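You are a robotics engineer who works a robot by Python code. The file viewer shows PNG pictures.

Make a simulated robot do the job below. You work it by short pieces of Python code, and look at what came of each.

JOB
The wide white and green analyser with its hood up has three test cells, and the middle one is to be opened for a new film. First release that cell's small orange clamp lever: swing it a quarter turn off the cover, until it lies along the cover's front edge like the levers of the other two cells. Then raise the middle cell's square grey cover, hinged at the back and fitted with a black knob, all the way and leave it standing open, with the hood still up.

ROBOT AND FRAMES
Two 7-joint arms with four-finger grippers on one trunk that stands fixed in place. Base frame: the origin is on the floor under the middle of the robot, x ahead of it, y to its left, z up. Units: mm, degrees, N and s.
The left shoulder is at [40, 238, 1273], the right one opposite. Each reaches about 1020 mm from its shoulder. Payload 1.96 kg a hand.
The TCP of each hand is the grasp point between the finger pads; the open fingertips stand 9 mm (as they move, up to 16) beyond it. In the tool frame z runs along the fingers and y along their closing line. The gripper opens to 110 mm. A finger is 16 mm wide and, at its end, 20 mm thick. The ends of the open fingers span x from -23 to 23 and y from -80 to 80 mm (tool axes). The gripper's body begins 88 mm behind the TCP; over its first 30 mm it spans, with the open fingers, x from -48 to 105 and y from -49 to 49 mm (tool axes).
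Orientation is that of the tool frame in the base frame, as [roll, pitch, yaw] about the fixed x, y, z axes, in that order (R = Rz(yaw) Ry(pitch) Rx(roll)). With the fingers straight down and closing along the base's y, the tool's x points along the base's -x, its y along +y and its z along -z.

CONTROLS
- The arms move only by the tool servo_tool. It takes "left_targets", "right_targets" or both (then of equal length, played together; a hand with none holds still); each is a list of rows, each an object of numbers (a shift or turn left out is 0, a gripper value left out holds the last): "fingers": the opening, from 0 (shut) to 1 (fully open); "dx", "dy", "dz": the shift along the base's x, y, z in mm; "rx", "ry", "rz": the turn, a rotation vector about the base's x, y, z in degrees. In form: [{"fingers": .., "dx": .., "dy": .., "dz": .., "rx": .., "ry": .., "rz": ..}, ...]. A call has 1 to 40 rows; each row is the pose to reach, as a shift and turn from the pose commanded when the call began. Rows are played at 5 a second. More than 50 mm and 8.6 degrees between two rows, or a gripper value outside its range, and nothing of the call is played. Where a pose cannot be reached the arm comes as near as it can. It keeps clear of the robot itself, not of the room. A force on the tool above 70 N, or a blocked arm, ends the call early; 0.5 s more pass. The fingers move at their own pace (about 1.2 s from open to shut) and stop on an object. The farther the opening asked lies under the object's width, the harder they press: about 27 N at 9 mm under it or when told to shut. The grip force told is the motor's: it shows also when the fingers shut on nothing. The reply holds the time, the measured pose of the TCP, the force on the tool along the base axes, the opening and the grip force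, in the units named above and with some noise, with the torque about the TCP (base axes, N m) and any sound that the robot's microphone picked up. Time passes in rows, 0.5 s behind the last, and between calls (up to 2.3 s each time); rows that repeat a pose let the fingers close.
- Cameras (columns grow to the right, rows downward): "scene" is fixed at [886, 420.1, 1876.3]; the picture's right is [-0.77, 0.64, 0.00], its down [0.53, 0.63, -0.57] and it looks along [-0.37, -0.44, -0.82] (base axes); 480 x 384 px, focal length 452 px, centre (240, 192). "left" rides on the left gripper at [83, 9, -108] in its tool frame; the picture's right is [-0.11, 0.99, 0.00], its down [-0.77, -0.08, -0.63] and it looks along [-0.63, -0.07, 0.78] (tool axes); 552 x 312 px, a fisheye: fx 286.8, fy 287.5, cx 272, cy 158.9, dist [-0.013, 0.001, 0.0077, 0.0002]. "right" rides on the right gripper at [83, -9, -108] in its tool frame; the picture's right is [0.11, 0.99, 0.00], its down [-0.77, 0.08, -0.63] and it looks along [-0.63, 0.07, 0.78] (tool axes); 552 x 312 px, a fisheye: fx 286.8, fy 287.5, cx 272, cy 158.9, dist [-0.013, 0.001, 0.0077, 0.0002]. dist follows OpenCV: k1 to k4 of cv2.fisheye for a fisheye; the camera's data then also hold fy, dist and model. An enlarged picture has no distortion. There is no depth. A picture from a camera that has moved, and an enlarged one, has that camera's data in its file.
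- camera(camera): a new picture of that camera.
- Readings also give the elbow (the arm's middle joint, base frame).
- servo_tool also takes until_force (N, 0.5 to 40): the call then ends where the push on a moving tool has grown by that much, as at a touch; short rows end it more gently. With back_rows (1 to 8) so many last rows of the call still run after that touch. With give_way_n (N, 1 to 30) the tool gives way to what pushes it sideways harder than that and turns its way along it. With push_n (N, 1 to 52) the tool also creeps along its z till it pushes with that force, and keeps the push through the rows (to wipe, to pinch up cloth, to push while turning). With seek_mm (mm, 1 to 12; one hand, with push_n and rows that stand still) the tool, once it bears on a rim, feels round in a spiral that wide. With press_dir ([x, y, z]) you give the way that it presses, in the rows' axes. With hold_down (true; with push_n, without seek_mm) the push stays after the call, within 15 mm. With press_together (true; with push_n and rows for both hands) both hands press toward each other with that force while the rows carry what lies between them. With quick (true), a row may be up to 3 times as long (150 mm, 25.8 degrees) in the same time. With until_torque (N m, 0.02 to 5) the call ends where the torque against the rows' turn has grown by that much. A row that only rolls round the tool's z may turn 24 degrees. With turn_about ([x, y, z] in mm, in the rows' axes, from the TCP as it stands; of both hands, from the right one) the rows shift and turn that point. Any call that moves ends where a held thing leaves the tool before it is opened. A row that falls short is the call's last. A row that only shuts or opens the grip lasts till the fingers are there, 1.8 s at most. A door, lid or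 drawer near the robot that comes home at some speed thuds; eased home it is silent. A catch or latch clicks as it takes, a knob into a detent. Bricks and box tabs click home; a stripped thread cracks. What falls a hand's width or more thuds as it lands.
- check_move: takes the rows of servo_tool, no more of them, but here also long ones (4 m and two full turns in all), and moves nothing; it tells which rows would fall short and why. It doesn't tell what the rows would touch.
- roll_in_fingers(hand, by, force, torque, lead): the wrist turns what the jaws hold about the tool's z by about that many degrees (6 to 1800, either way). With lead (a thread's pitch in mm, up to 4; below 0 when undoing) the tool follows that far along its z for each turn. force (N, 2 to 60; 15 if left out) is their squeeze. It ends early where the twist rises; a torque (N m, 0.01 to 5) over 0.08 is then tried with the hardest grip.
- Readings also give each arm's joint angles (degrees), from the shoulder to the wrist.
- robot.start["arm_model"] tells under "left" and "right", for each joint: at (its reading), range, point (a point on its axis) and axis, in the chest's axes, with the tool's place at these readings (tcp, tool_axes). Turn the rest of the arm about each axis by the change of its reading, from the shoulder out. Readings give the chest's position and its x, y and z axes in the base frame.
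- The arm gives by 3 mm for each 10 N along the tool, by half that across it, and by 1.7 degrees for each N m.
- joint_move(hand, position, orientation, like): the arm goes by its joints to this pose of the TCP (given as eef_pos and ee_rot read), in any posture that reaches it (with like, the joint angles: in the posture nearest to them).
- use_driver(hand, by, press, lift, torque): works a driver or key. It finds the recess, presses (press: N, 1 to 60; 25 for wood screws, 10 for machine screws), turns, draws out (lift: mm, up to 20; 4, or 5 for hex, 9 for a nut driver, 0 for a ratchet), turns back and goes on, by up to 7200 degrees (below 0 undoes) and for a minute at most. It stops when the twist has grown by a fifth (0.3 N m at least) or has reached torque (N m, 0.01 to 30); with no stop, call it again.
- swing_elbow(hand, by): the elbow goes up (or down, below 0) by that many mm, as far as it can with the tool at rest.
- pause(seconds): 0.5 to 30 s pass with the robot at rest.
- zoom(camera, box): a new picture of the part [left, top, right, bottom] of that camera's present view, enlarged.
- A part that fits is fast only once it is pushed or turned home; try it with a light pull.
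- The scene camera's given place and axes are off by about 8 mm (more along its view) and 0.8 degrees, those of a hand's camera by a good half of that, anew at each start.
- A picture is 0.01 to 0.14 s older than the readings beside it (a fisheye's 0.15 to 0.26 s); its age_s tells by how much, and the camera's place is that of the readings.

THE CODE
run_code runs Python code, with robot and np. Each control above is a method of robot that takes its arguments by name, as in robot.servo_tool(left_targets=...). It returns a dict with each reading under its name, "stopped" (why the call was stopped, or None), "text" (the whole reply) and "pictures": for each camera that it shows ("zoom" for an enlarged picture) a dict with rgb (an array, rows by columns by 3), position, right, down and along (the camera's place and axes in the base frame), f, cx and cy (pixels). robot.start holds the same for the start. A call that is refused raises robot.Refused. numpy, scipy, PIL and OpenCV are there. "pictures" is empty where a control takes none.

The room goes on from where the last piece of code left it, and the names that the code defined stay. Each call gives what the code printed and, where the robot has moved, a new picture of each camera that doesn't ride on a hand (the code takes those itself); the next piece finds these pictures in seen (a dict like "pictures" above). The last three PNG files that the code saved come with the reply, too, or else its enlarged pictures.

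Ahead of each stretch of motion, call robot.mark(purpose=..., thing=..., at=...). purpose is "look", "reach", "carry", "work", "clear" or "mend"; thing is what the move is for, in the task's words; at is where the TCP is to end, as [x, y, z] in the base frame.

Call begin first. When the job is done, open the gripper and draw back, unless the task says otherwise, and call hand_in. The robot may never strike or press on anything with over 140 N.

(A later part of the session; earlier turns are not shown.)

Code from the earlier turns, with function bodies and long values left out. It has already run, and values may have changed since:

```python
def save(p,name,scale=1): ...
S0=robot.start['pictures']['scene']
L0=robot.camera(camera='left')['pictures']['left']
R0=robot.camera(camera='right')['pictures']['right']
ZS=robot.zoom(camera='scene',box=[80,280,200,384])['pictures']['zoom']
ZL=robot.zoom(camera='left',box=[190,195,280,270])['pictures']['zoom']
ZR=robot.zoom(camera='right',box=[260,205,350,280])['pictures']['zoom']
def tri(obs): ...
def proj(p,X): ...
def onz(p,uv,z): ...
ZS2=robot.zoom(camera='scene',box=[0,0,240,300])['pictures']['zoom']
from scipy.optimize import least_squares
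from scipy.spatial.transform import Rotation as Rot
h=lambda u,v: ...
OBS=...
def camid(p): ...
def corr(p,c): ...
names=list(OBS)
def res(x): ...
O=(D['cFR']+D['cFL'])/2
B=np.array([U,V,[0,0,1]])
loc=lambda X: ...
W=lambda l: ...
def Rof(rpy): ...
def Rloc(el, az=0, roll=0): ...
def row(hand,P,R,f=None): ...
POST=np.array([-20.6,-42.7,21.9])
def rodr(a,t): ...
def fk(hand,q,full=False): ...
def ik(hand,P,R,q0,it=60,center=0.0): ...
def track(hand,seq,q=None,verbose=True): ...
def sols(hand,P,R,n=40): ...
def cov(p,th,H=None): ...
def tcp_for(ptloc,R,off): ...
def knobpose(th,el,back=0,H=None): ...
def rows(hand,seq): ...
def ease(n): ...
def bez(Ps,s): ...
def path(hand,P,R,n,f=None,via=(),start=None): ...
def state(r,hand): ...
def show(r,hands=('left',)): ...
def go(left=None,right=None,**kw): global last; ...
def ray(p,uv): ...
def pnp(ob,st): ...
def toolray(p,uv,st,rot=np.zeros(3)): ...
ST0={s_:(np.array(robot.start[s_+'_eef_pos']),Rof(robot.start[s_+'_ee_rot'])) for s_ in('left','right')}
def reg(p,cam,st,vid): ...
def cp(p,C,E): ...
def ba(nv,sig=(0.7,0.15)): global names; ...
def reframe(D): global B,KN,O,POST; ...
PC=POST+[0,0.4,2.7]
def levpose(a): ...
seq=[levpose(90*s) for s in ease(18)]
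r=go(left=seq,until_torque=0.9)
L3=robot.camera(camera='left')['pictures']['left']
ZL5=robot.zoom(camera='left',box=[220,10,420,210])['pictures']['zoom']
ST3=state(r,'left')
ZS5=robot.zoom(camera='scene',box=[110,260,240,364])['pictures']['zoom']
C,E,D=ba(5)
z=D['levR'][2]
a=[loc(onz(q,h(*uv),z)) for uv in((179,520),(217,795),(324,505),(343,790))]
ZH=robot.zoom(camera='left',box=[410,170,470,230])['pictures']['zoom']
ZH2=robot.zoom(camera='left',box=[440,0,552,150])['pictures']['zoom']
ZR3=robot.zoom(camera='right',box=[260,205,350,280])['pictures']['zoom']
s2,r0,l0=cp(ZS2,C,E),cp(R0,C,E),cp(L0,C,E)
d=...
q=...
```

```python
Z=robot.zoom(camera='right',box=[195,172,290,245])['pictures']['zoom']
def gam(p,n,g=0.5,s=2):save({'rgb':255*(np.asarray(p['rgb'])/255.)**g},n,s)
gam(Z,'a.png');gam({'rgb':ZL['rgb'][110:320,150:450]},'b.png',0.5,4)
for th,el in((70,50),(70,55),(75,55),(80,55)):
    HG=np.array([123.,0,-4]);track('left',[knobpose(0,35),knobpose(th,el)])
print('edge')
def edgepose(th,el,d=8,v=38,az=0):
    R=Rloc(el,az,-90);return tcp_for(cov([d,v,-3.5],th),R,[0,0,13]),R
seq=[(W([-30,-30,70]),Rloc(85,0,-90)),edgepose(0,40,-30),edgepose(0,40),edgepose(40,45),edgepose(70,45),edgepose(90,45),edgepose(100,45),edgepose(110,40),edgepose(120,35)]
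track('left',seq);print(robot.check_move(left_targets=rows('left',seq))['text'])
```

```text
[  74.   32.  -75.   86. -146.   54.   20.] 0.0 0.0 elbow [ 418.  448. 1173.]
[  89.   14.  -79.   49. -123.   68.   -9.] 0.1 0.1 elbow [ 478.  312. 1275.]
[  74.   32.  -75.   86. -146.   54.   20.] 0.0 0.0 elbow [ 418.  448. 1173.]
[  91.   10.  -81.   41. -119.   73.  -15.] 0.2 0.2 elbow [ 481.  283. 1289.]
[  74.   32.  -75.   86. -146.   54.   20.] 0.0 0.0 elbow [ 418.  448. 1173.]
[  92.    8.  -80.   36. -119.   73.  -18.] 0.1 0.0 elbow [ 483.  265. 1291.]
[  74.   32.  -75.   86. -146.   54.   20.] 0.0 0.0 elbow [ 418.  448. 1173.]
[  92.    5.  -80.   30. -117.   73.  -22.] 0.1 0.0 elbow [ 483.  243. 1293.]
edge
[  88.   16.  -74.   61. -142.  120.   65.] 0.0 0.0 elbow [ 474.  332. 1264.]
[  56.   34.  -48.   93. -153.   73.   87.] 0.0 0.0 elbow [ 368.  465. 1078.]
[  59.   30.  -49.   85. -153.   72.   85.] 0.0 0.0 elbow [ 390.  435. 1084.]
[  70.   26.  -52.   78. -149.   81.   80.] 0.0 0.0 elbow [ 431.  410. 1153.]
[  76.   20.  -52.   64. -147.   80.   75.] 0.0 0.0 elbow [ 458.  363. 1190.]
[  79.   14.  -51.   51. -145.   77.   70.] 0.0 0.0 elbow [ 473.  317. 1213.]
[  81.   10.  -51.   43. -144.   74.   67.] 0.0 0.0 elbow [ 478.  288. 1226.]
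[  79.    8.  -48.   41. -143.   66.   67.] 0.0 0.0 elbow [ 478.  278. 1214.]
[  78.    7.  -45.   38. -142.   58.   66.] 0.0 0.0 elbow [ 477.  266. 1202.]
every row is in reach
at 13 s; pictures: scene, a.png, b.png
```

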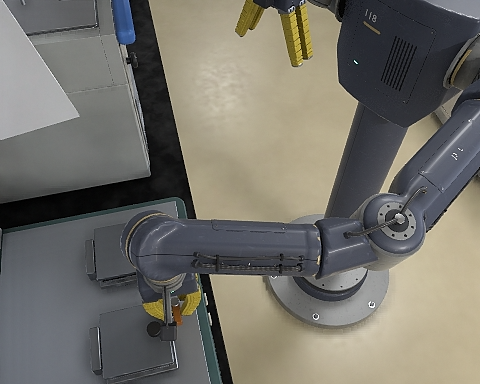

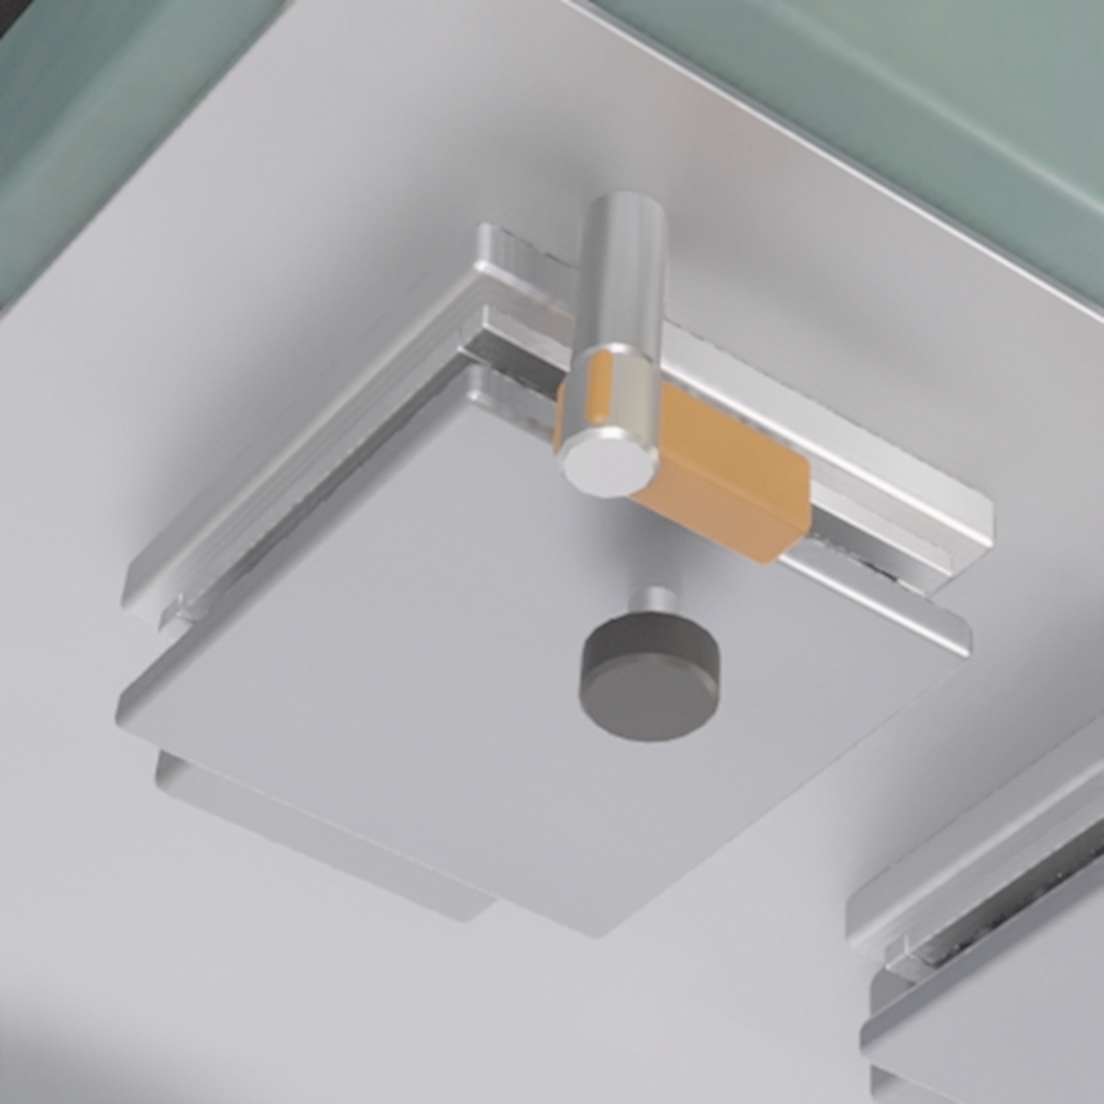

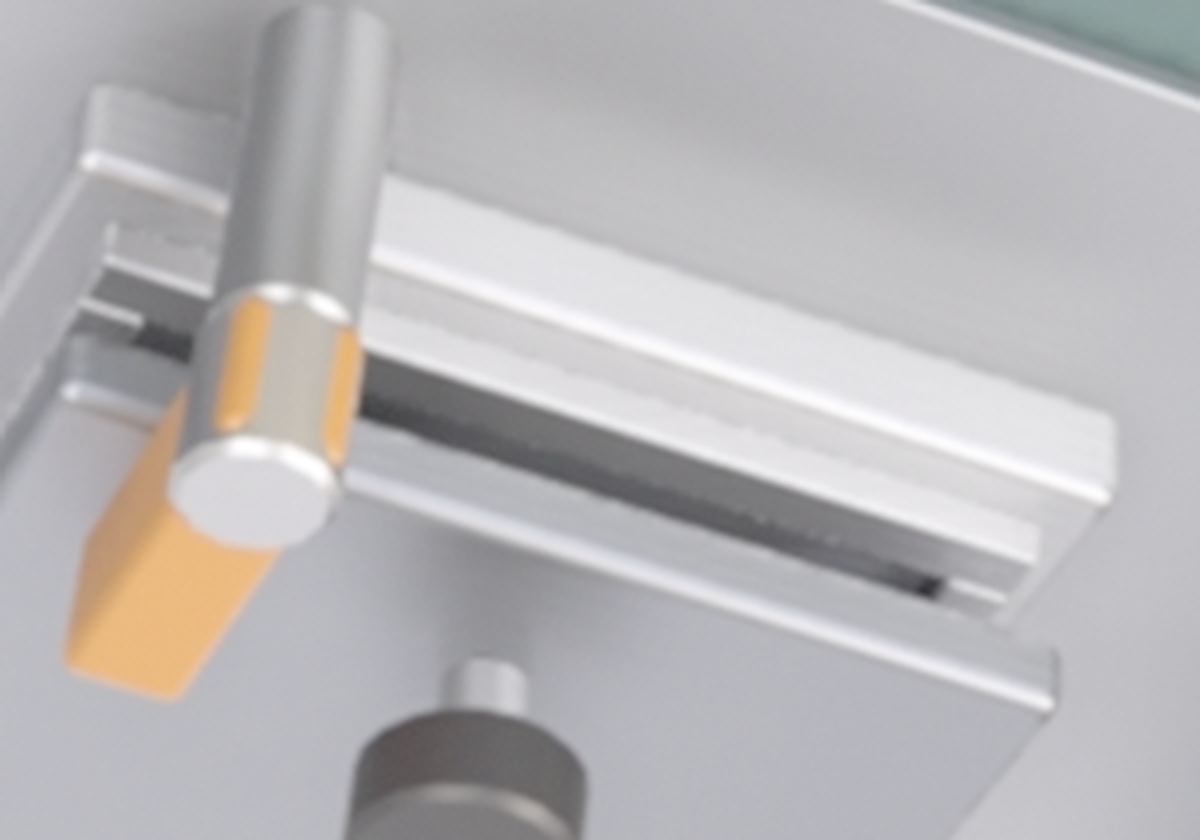

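```python
HG=np.array([124.,0,-5]);KOFF=np.array([-15,0,4.]);KN=np.array([24.2,0.5,20.])
def handpts(w):
    zs=np.array([15,8,0,-10,-20,-30,-45,-65,-88.])
    yo=np.interp(-zs,[-15,0,45,88],[w/2+17,w/2+24,max(46,w/2+28),49]);yi=np.interp(-zs,[-15,-10,45,88],[w/2+2,w/2,max(24,w/2+6),25])
    P=[(x,s*y,z) for z,a,b in zip(zs,yi,yo) for y in np.linspace(a,b,4) for s in(1,-1) for x in(-23,-15,-7,7,15,23)]
    P+=[(x,y,z) for x in(-48,0,48) for y in(-49,0,49) for z in(-88,-120)]+[(x,y,-88) for x in(70,105) for y in(-15,35)]
    return np.array(P)
def sdbox(p,lo,hi):
    c=(np.array(lo)+hi)/2;e=(np.array(hi)-lo)/2;q=np.abs(p-c)-e
    return np.linalg.norm(np.maximum(q,0),axis=1)+np.minimum(q.max(1),0)
def clear(P,R,w,th=0):
    p=(R.apply(handpts(w))+P-O)@B.T;pc=cov(p,-th)
    k=np.c_[np.hypot(pc[:,0]-24.2,pc[:,1])-13.3,np.abs(pc[:,2]-18.5)-6]
    return np.array([sdbox(p,[-29,-51,-40],[-11,-2,21.5]).min(),sdbox(pc,[0,-59,-7],[122.5,59,0]).min(),(np.linalg.norm(np.maximum(k,0),axis=1)+np.minimum(k.max(1),0)).min()])
P0=W([-20.4,-36.8,23.8]);Ra=Rloc(90,90)
Pk,Rk=knobpose(0,33)
rel=[(P0,Ra,0.26)]*3+[(P0+[0,0,z],Ra,0.26) for z in(3,10,20,30)]
n=21;rv=(Rk*Ra.inv()).as_rotvec();t=np.arange(1,n+1)/n
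app=[(bez([rel[-1][0],rel[-1][0]+[0,0,35],knobpose(0,33,75)[0],knobpose(0,33,45)[0],Pk],s1),Rot.from_rotvec(rv*s2)*Ra,0.26+0.18*min(1,2*s1)) for s1,s2 in zip(t+t*t-t**3,np.r_[ease(n-2),1,1])]
cl=np.array([clear(P,R,f*110) for P,R,f in rel+app]);print(cl.T)
txt=robot.check_move(left_targets=rows('left',rel+app))['text'];print(txt)
print(max(np.degrees((a[1]*b[1].inv()).magnitude()) for a,b in zip(app,app[1:])))
if cl[5:].min()>2.5 and 'every row' in txt:
    robot.mark(purpose='clear',thing="middle cell's orange clamp lever",at=P0.tolist())
    r=go(left=rel[:1])
    robot.mark(purpose='reach',thing="black knob of the middle cell's cover",at=Pk.tolist())
    r=go(left=rel[3:]+app)
    L4=robot.camera(camera='left')['pictures']['left'];save(L4,'l.png',2)
    ZL6=robot.zoom(camera='left',box=[160,30,400,270])['pictures']['zoom'];save(ZL6,'zl.png',2);ST4=state(r,'left')
    ZS6=robot.zoom(camera='scene',box=[90,275,220,379])['pictures']['zoom'];save(ZS6,'zs.png',2)
```

```text
[[ 5.3  5.3  5.3  5.3  6.8 10.  18.6 24.8 30.  33.7 35.8 36.5 35.7 33.3
  29.5 24.  17.8 14.8 16.7 18.2 16.5 14.9 13.1 12.4 10.4 10.4 10.9 10.6]
 [ 8.8  8.8  8.8 11.8 18.8 28.8 38.8 45.1 50.4 54.4 57.2 58.6 58.7 57.6
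  55.4 52.1 47.8 42.9 36.5 28.5 21.6 17.  14.7 12.6 10.7  9.   7.7  7.3]
 [ 1.9  1.9  1.9  3.   4.   7.3 15.5 21.5 27.4 33.  37.7 40.9 42.7 43.1
  42.5 40.4 36.9 32.8 28.3 23.3 18.7 15.2 13.3 11.7 10.8 10.6 10.7 10.7]]
every row is in reach
8.136733893412815
t 13.7 stopped None []
left loc [-20.7 -37.1  23.8] err [-0.3 -0.3  0. ] rerr [-0.   0.1  0.2] F [-0.4  0.5  0. ] T [0.02, 0.01, -0.02] w 29.9 3.9 q [85.8, 11.5, -77.1, 51.5, -141.5, 119.6, 61.7] elb [477.5, 296.5, 1248.3]
t 18.9 stopped None []
left loc [29.4 -0.  34. ] err [ 0.4 -0.5 -0.7] rerr [-0.2  0.1  0.3] F [-0.3  0.1 -0.4] T [-0.04, 0.02, 0.0] w 48.7 3.4 q [75.7, 33.1, -78.8, 86.3, -146.8, 49.8, 25.8] elb [418.4, 453.1, 1182.6]
at 19 s; pictures: scene, l.png, zl.png, zs.png
```

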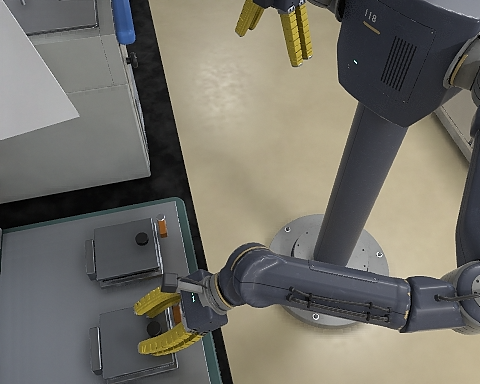

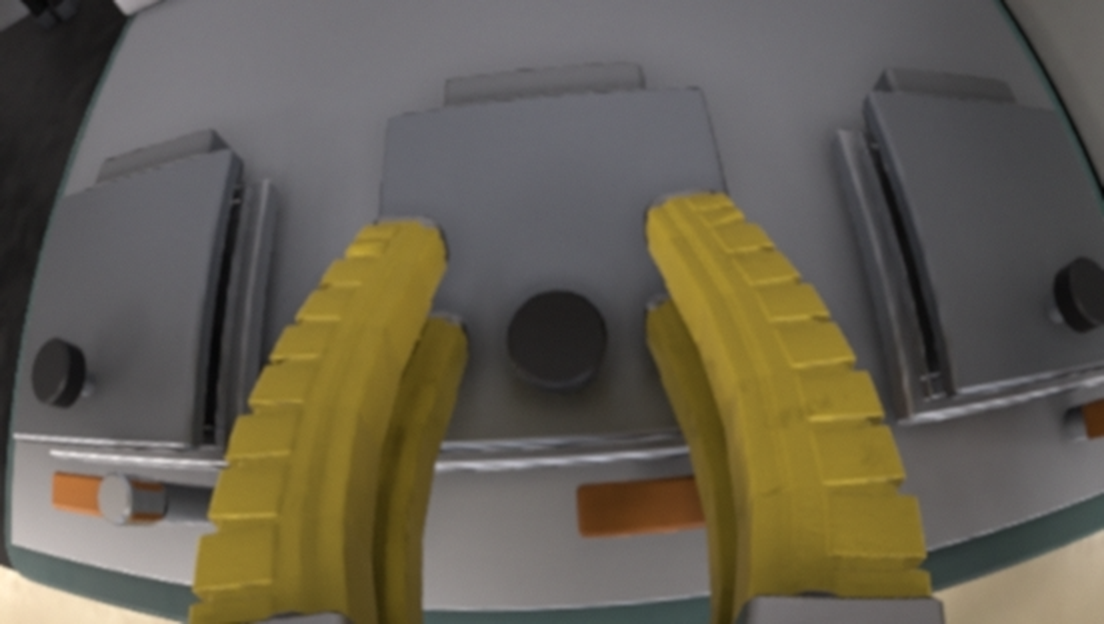

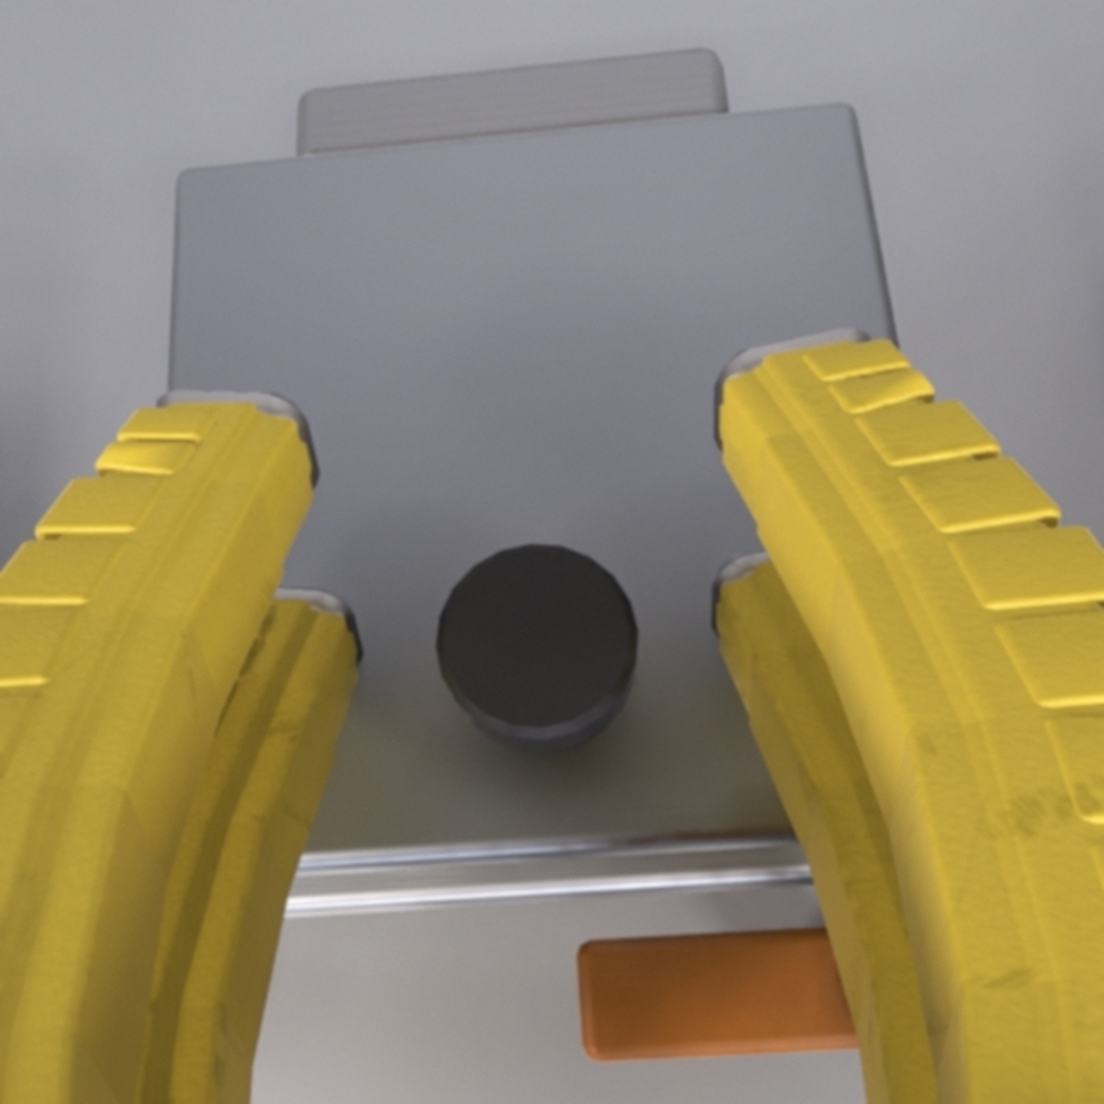

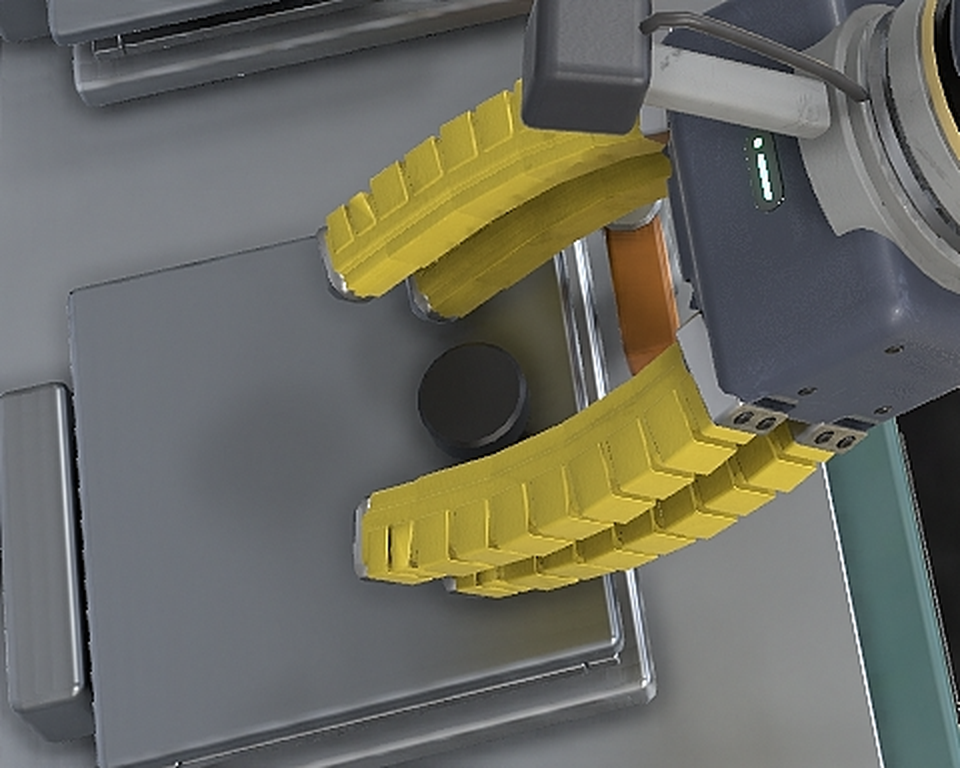

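```python
for p in(ZL6,L4):reg(p,'L',ST4,5)
for k,p,uv in [('knob',ZL6,h(537,635)),('cBR',ZL6,h(854,101)),('cBL',ZL6,h(175,170)),('postL',L4,h(115,500)),('knobL',L4,h(52,373))]:OBS[k].append((p,uv))
C,E,D=ba(6)
kt=ST4[1].inv().apply(D['knob']-[0,0,5.5]-ST4[0]-E[5][:3]);print('knob in tool',kt,loc(D['knob']),loc(D['cBR']),loc(D['cFR']))
if abs(kt[0]+15)<2.5 and abs(kt[2]-4)<3:
    robot.mark(purpose='reach',thing="black knob of the middle cell's cover",at=Pk.tolist())
    r=go(left=[(Pk,Rk,0.16)])
    ZL7=robot.zoom(camera='left',box=[220,90,340,210])['pictures']['zoom'];save(ZL7,'zl.png',2)
```

```text
cost 38.40595349317355 {'S': [-3.7, -1.21, -18.82, 0.13, 0.55, -0.13], 'L': [0.62, -2.32, -2.03, -0.12, 0.34, -0.28], 'R': [1.73, 2.6, -2.66, -0.55, -0.18, 0.06]} [[-0.28, -0.15, -0.33, -0.05, 0.09, -0.03], [-0.11, 0.13, 0.14, 0.13, -0.03, -0.03], [1.3, 0.26, -0.12, 0.07, -0.05, 0.12], [-1.12, -0.03, 1.7, -0.06, -0.0, 0.09], [0.13, 0.07, -0.79, 0.0, 0.01, -0.03], [0.16, -0.25, -0.46, 0.01, 0.03, -0.13]]
knob in tool [-15.2  -0.4   2.9] [23.8  0.1 24.7] [122.  -59.1   0.2] [ -0.6 -58.9   0.5]
t 20.5 stopped None []
left loc [27.5 -0.5 34.3] err [-1.5 -1.  -0.4] rerr [0.2 0.  0.3] F [-0.5 -0.6  0.6] T [-0.04, 0.02, 0.03] w 24.1 15.7 q [75.6, 33.1, -78.8, 86.6, -147.5, 50.0, 26.1] elb [418.4, 453.1, 1182.6]
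at 21 s; pictures: scene, zl.png
```

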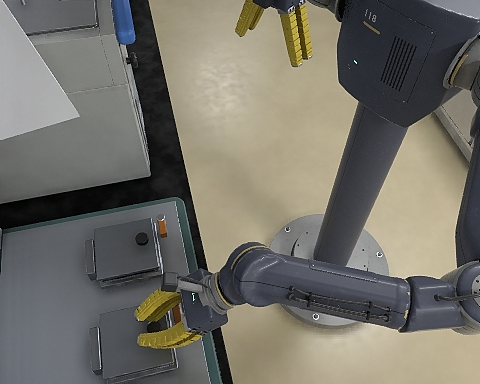

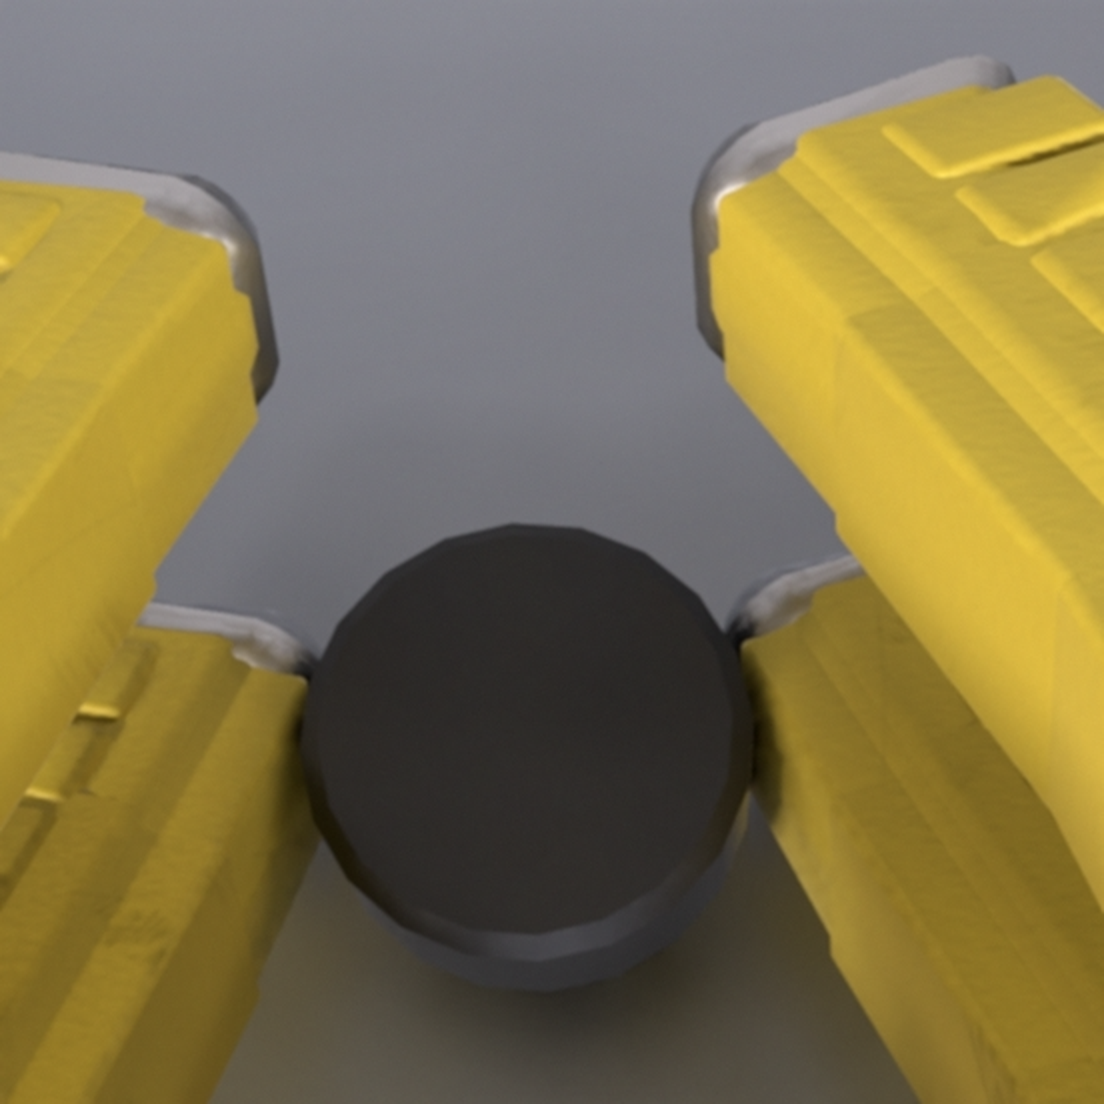

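```python
seq=[(*knobpose(35*s,33+19*s),0.13) for s in ease(12)]
robot.mark(purpose='work',thing="middle cell's grey cover",at=knobpose(76,56)[0].tolist())
r=go(left=seq+[seq[-1]],until_force=20)
L5=robot.camera(camera='left')['pictures']['left'];save(L5,'l.png',2)
ZL8=robot.zoom(camera='left',box=[220,90,340,210])['pictures']['zoom'];save(ZL8,'zl.png',2);ST5=state(r,'left')
ZR4=robot.zoom(camera='right',box=[255,205,355,305])['pictures']['zoom'];save(ZR4,'zr.png',2)
```

```text
t 23.9 stopped None []
left loc [61.3 -0.4 86.3] err [-4.6 -0.9  1.2] rerr [ 0.1  0.2 -0. ] F [-7.7 -0.7  4.2] T [-0.02, 0.17, -0.02] w 24.7 26.4 q [89.6, 22.4, -85.0, 66.2, -123.3, 68.7, 1.1] elb [462.7, 379.5, 1275.0]
at 24 s; pictures: scene, l.png, zl.png, zr.png
```

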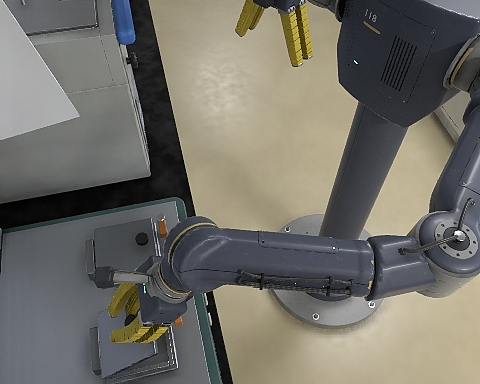

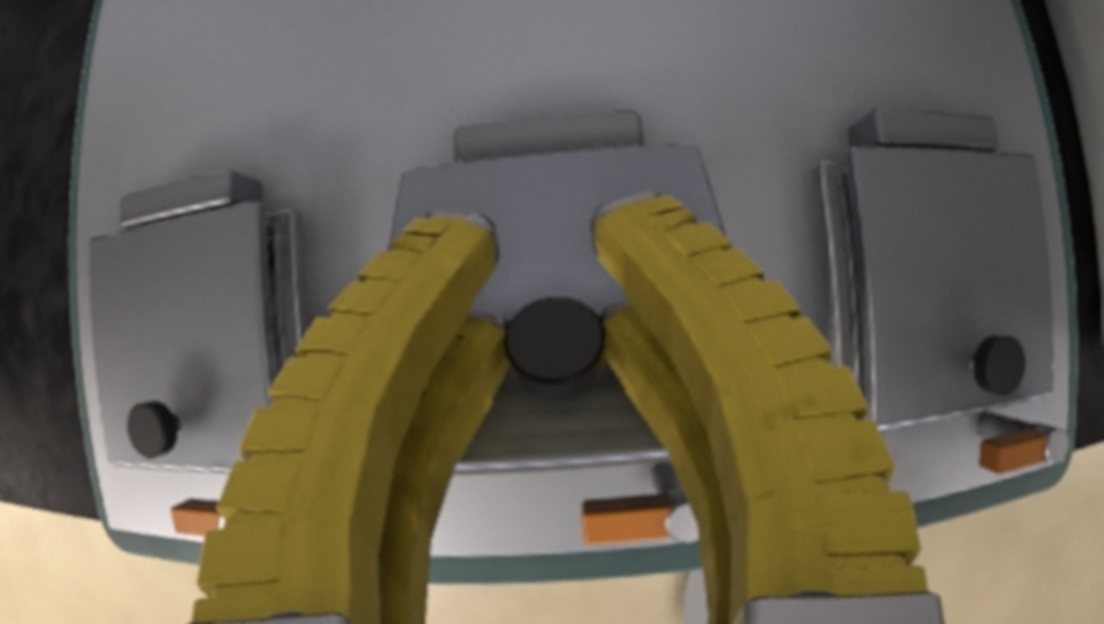

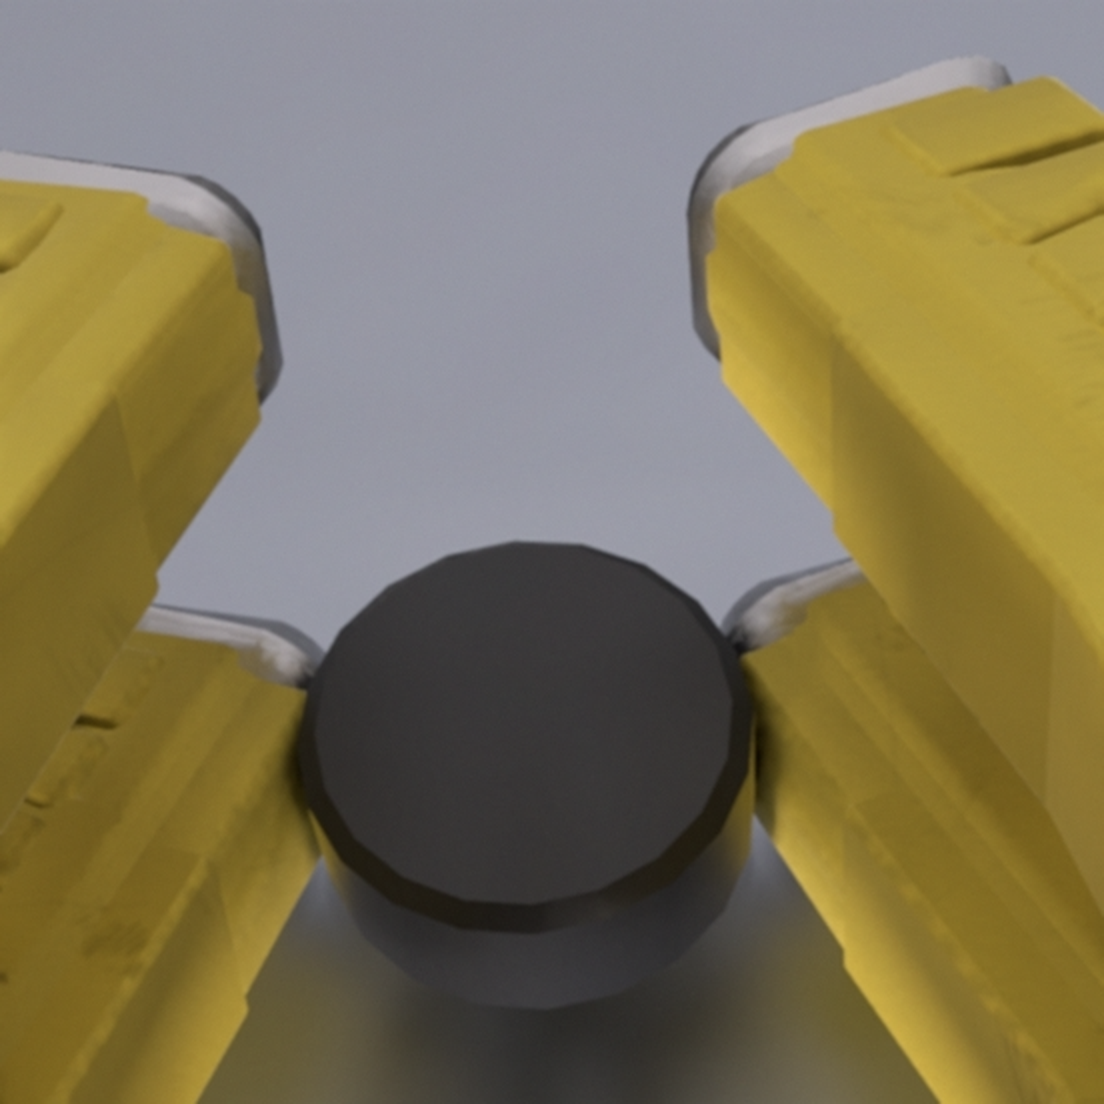

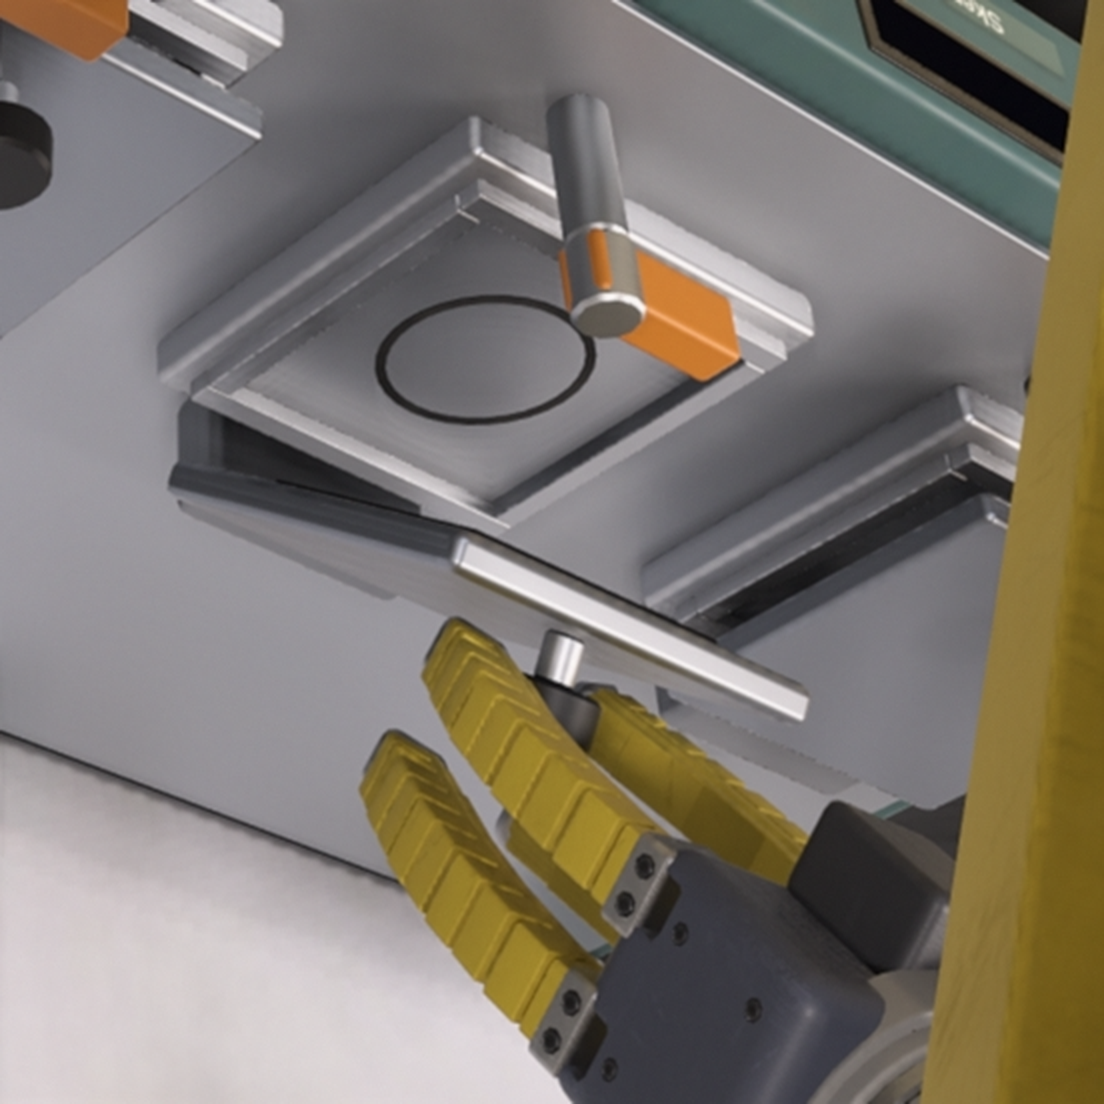

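```python
def onv(p,uv,v):
    o,d=ray(cp(p,C,E),h(*uv));o=loc(o);d=B@d;return (o+d*(v-o[1])/d[1])
reg(ZR4,'R',ST0['right'],1)
a0=np.array([onv(ZR,(493,378),-59),onv(ZR,(104,644),-59),onv(ZR,(887,586),59)])
a1=np.array([onv(ZR4,(455,570),-59),onv(ZR4,(167,492),-59),onv(ZR4,(805,721),59)])
print(a0,a1)
s=least_squares(lambda x:(cov(a0,x[0],np.array([x[1],0,x[2]]))-a1).ravel(),[35,124,-5]);print(s.x,s.fun)
ZS7=robot.zoom(camera='scene',box=[80,280,200,384])['pictures']['zoom'];save(ZS7,'zs.png',2)
for th in(35,50,65,76):
    print(th,cov(KN,th,np.array([124,0,-5])),cov(KN,th,np.array([s.x[1],0,s.x[2]])))
print('knob now by hand',loc(ST5[0]+ST5[1].apply(KOFF)))
```

```text
[[ -0.4 -59.    0.5]
 [122.1 -59.    0.7]
 [ -0.2  59.   -0.2]] [[ 19.4 -59.   72.8]
 [121.2 -59.    4.7]
 [ 19.4  59.   69.9]]
[ 33.5 128.    3.5] [-0.1  0.  -0.9  0.4  0.  -0.2 -0.3 -0.   1.2]
35 [56.6  0.5 72.7] [52.5  0.5 76.6]
50 [79.   0.5 87.5] [74.   0.5 93.6]
65 [104.5   0.5  96. ] [ 99.1   0.5 104.5]
76 [124.1   0.5  97.9] [119.    0.5 108.2]
knob now by hand [51.9 -0.4 74. ]
at 24 s; pictures: zs.png
```

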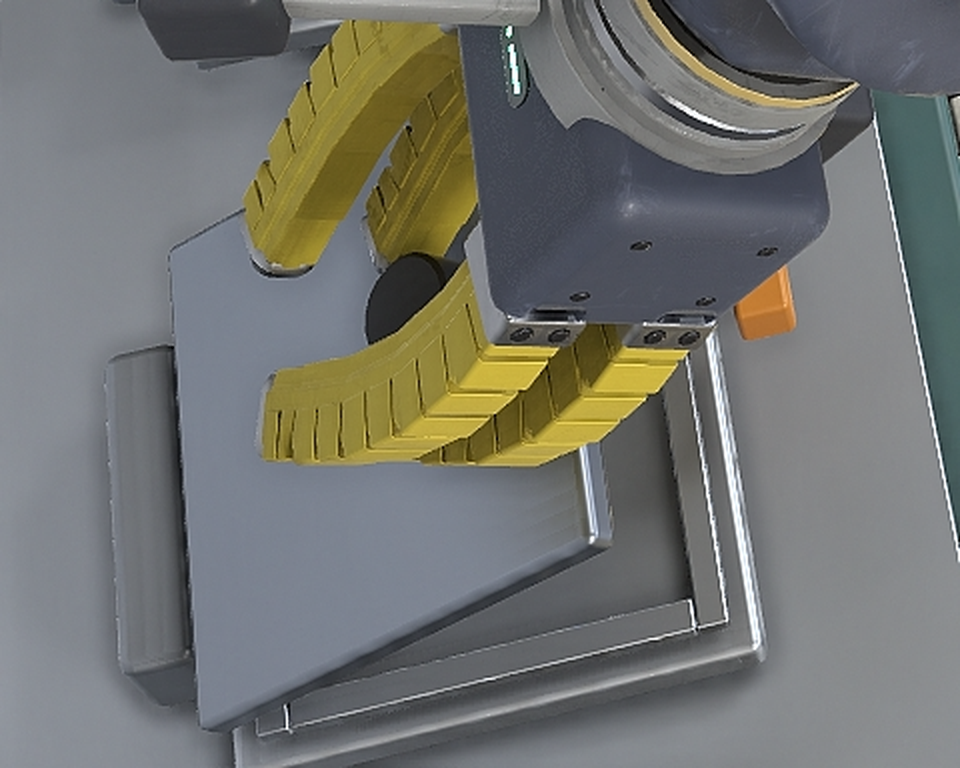

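```python
reg(ZS7,'S',None,None)
b0=np.array([onv(ZS,(179,255),-59),onv(ZS,(208,725),59),onv(ZS,(731,606),59)])
b1=np.array([onv(ZS7,(169,252),-59),onv(ZS7,(200,723),59),onv(ZS7,(592,544),59)])
print(b0,b1)
s=least_squares(lambda x:(cov(np.r_[a0,b0],x[0],np.array([x[1],0,x[2]]))-np.r_[a1,b1]).ravel(),[35,124,-5]);print(s.x,s.fun)
HG=np.array([s.x[1],0,s.x[2]]);TH=s.x[0]
print(ST5[1].inv().apply(W(cov(KN,TH))-ST5[0]))
for th,el in((76,56),(80,56),(82,58),(84,58),(86,60)):
    P,R=knobpose(th,el);print(th,el,clear(P,R,25,th),robot.check_move(left_targets=rows('left',[knobpose(55,56),(P,R)]))['text']);track('left',[(P,R)])
```

```text
[[122.4 -59.   -0.6]
 [121.2  59.    5.1]
 [ -0.8  59.   -0.2]] [[124.1 -59.    2.6]
 [122.3  59.    8.1]
 [ 22.3  59.   70.6]]
[ 33.6 127.7   1.8] [ 1.   0.  -1.1  1.3  0.  -0.7  0.7 -0.   1.  -2.1  0.   0.2  1.8 -0.
  0.  -2.6 -0.   0.7]
[-15.1  -0.9   3.6]
76 56 [148.5   4.3  -0.3] every row is in reach
[  93.    6.  -84.   32. -114.   73.  -21.] 0.1 0.0 elbow [ 483.  251. 1303.]
80 56 [154.8   2.9  -0.4] every row is in reach
[  94.    3.  -83.   26. -113.   73.  -25.] 0.1 0.0 elbow [ 483.  229. 1304.]
82 58 [158.    2.9  -0.4] every row is in reach
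[  95.   -4.  -83.   10. -110.   76.  -35.] 1.8 1.8 elbow [ 477.  172. 1312.]
84 58 [161.    2.3  -0.4] left hand would fall short: row 2 (row 2: the arm is stretched; short by 5.0 mm and 0.0 degrees; no clear posture reaches the last pose from here; it does with the tool turned by [7.0, -27.0, 11.0] degrees about the base axes)
[  95.   -7.  -83.    4. -108.   75.  -38.] 6.0 6.0 elbow [ 474.  154. 1313.]
86 60 [164.1   2.3  -0.4] left hand would fall short: row 2 (row 2: the arm is stretched; short by 14.0 mm and 1.0 degrees; no clear posture reaches the last pose from here; it does with the tool turned by [7.0, -27.0, 11.0] degrees about the base axes)
[  94.    5.  -90.   31. -109.   75.  -21.] 20.5 20.5 elbow [ 482.  241. 1307.]
at 24 s; pictures: scene
```

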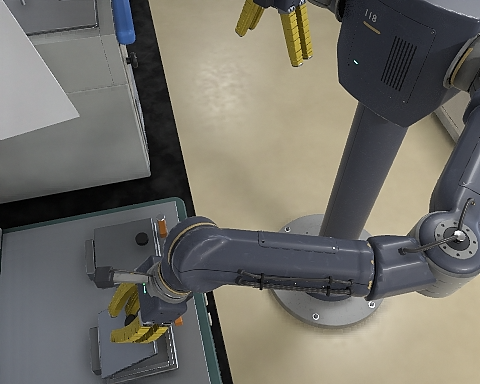

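```python
KN=np.array([24.2,0.2,20.]);KOFF=np.array([-15,0,3.8])
seq=[knobpose(34.5+43.5*s,52+3*s) for s in ease(13)]
robot.mark(purpose='work',thing="middle cell's grey cover",at=seq[-1][0].tolist())
r=go(left=seq+[seq[-1]]*2,until_force=20)
ST6=state(r,'left')
def htorque(r):
    p=(loc(r['left_eef_pos'])-HG)/1000;return (B@np.array(r['left_wrist_torque'])+np.cross(p,B@np.array(r['left_ft_force'])))[1]
print('hinge torque',htorque(r));print(r['text'])
L6=robot.camera(camera='left')['pictures']['left'];save(L6,'l.png',2)
ZR5=robot.zoom(camera='right',box=[255,205,355,305])['pictures']['zoom'];save(ZR5,'zr.png',2)
ZS8=robot.zoom(camera='scene',box=[50,260,200,384])['pictures']['zoom'];save(ZS8,'zs.png',2)
```

```text
t 28.1 stopped None []
left loc [130.8   0.6 118.4] err [-3.4  0.4 -0.1] rerr [-0.1  1.3 -0. ] F [-6.7 -1.   0.7] T [-0.08, 0.65, 0.01] w 23.7 24.2 q [93.4, 5.2, -83.7, 30.8, -113.7, 73.8, -21.9] elb [484.6, 247.8, 1304.8]
hinge torque -0.12664653231473566
t: 28.1
left_eef_pos: [917.4, 71.6, 1150.1]
left_ee_rot: [179.9, -33.7, -26.7]
left_ft_force: [-6.4, 2.1, 0.7]
left_mean force: [-6.35, 2.37, 0.24]
left_wrist_torque: [0.22, 0.62, 0.01]
left_width: 23.7
left_finger_force: 24.2
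left_joint angles: [93.4, 5.2, -83.7, 30.8, -113.7, 73.8, -21.9]
left_elbow: [484.6, 247.8, 1304.8]
right_eef_pos: [350.7, -100.9, 1313.9]
right_ee_rot: [-180.0, 0.0, -172.7]
right_ft_force: [0.3, 0.3, 0.0]
right_mean force: [-0.18, 0.23, -0.09]
right_wrist_torque: [0.0, 0.04, 0.0]
right_width: 110.1
right_finger_force: 0.1
right_joint angles: [113.3, 29.3, -68.5, 124.7, -100.4, 129.8, -130.3]
right_elbow: [404.4, -429.3, 1441.5]
left joints allow a turn about the tool's z of: [150.0, -200.0]
chest position: [0.4, -1.0, 1272.5]
chest axes: [[1.0, 0.0001, 0.0003], [-0.0001, 1.0, -0.0001], [-0.0003, 0.0001, 1.0]]
at 28 s; pictures: scene, l.png, zr.png, zs.png
```

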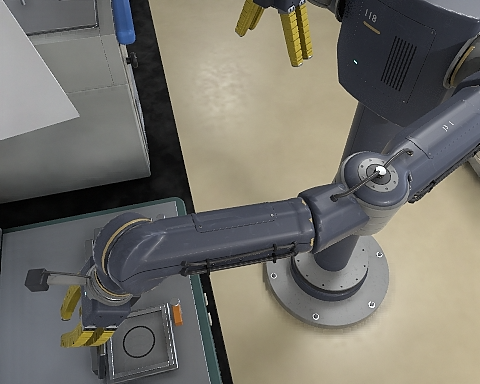

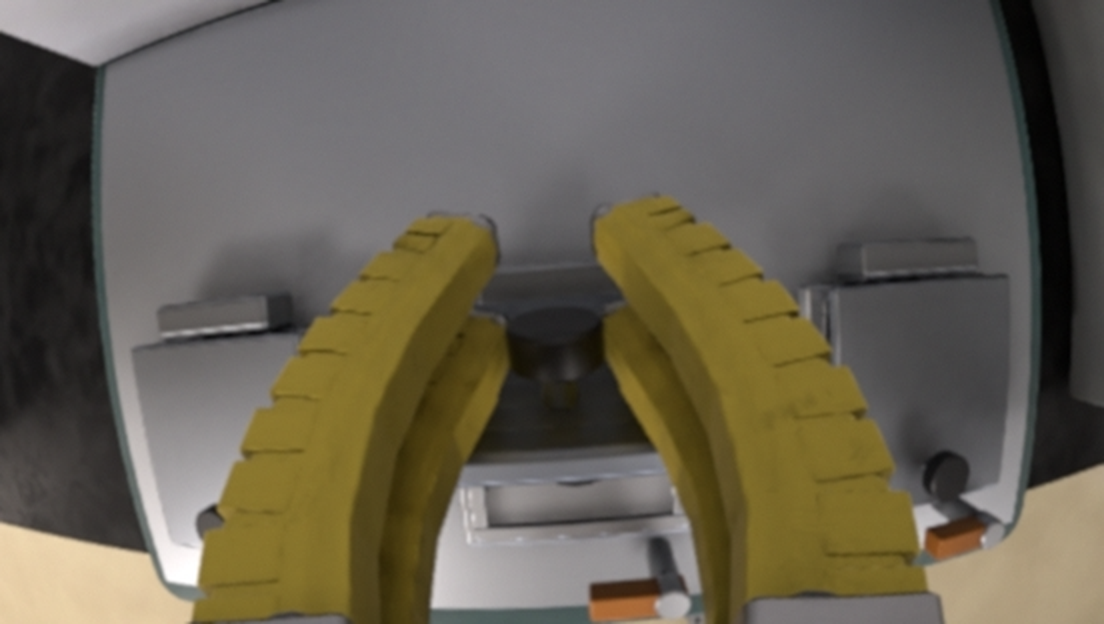

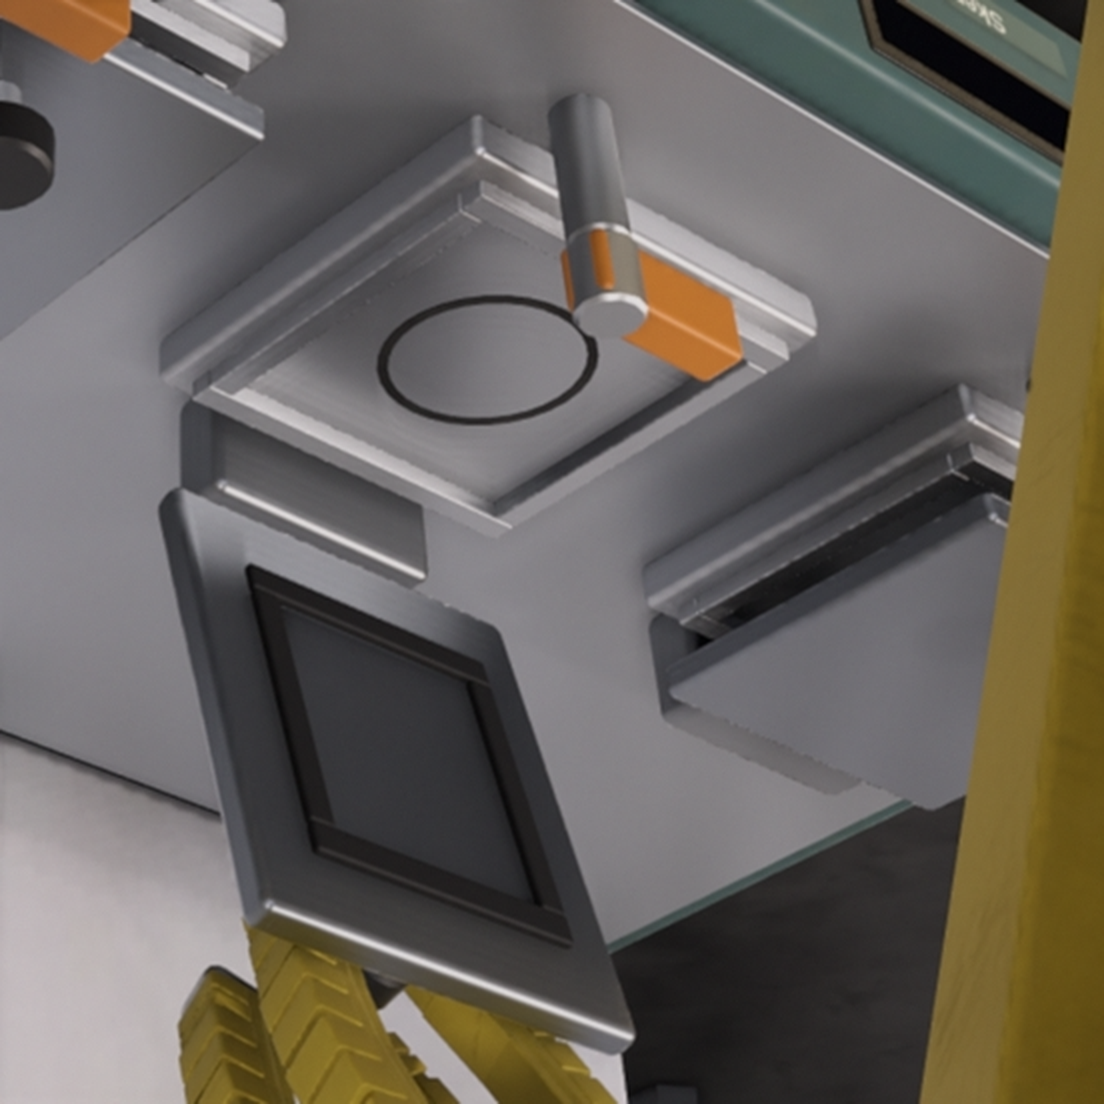

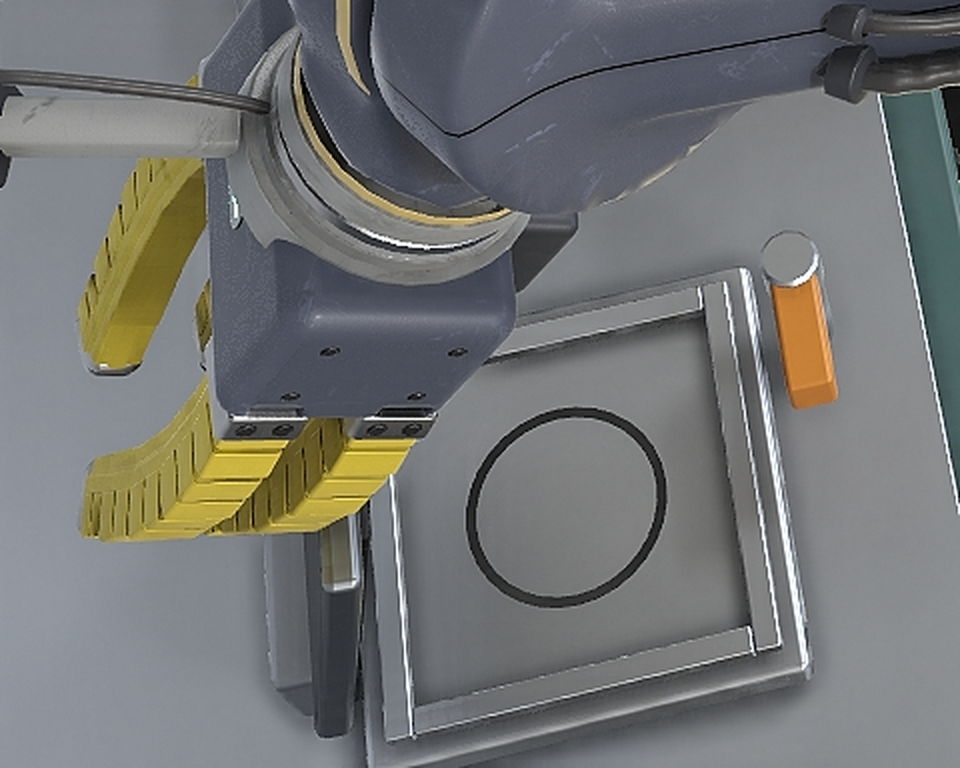

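```python
rs=[robot.camera(camera='scene') for _ in range(12)]
print(rs[0].keys())
if 'left_ft_force' in rs[0]:
    v=np.array([htorque(x) for x in rs]);print(np.round(v,3).tolist(),v.mean())
reg(ZR5,'R',ST0['right'],1);reg(ZS8,'S',None,None)
a2=np.array([onv(ZR5,(243,922),-59),onv(ZR5,(158,512),-59),onv(ZR5,(620,1056),59),onv(ZS8,(322,586),59),onv(ZS8,(314,737),59)])
a20=np.array([[0,-59,0],[122.4,-59,0],[0,59,0],[0,59,0],[122.4,59,0]]);print(a2)
s=least_squares(lambda x:(cov(a20,x[0],np.array([x[1],0,x[2]]))-a2).ravel(),[75,124,-5]);print(s.x,s.fun)
```

```text
dict_keys(['stopped', 'text', 'taken', 'pictures'])
[[ 95.2 -59.  123.8]
 [125.4 -59.    8.4]
 [ 93.   59.  123.9]
 [ 97.8  59.  127.9]
 [129.1  59.    7.2]]
[ 74.8 129.7   0.5] [ 0.   0.   1.7  2.   0.  -1.1  2.3  0.   1.6 -2.5  0.  -2.4 -1.7  0.
  0.2]
at 28 s; pictures: none, as the robot has not moved
```

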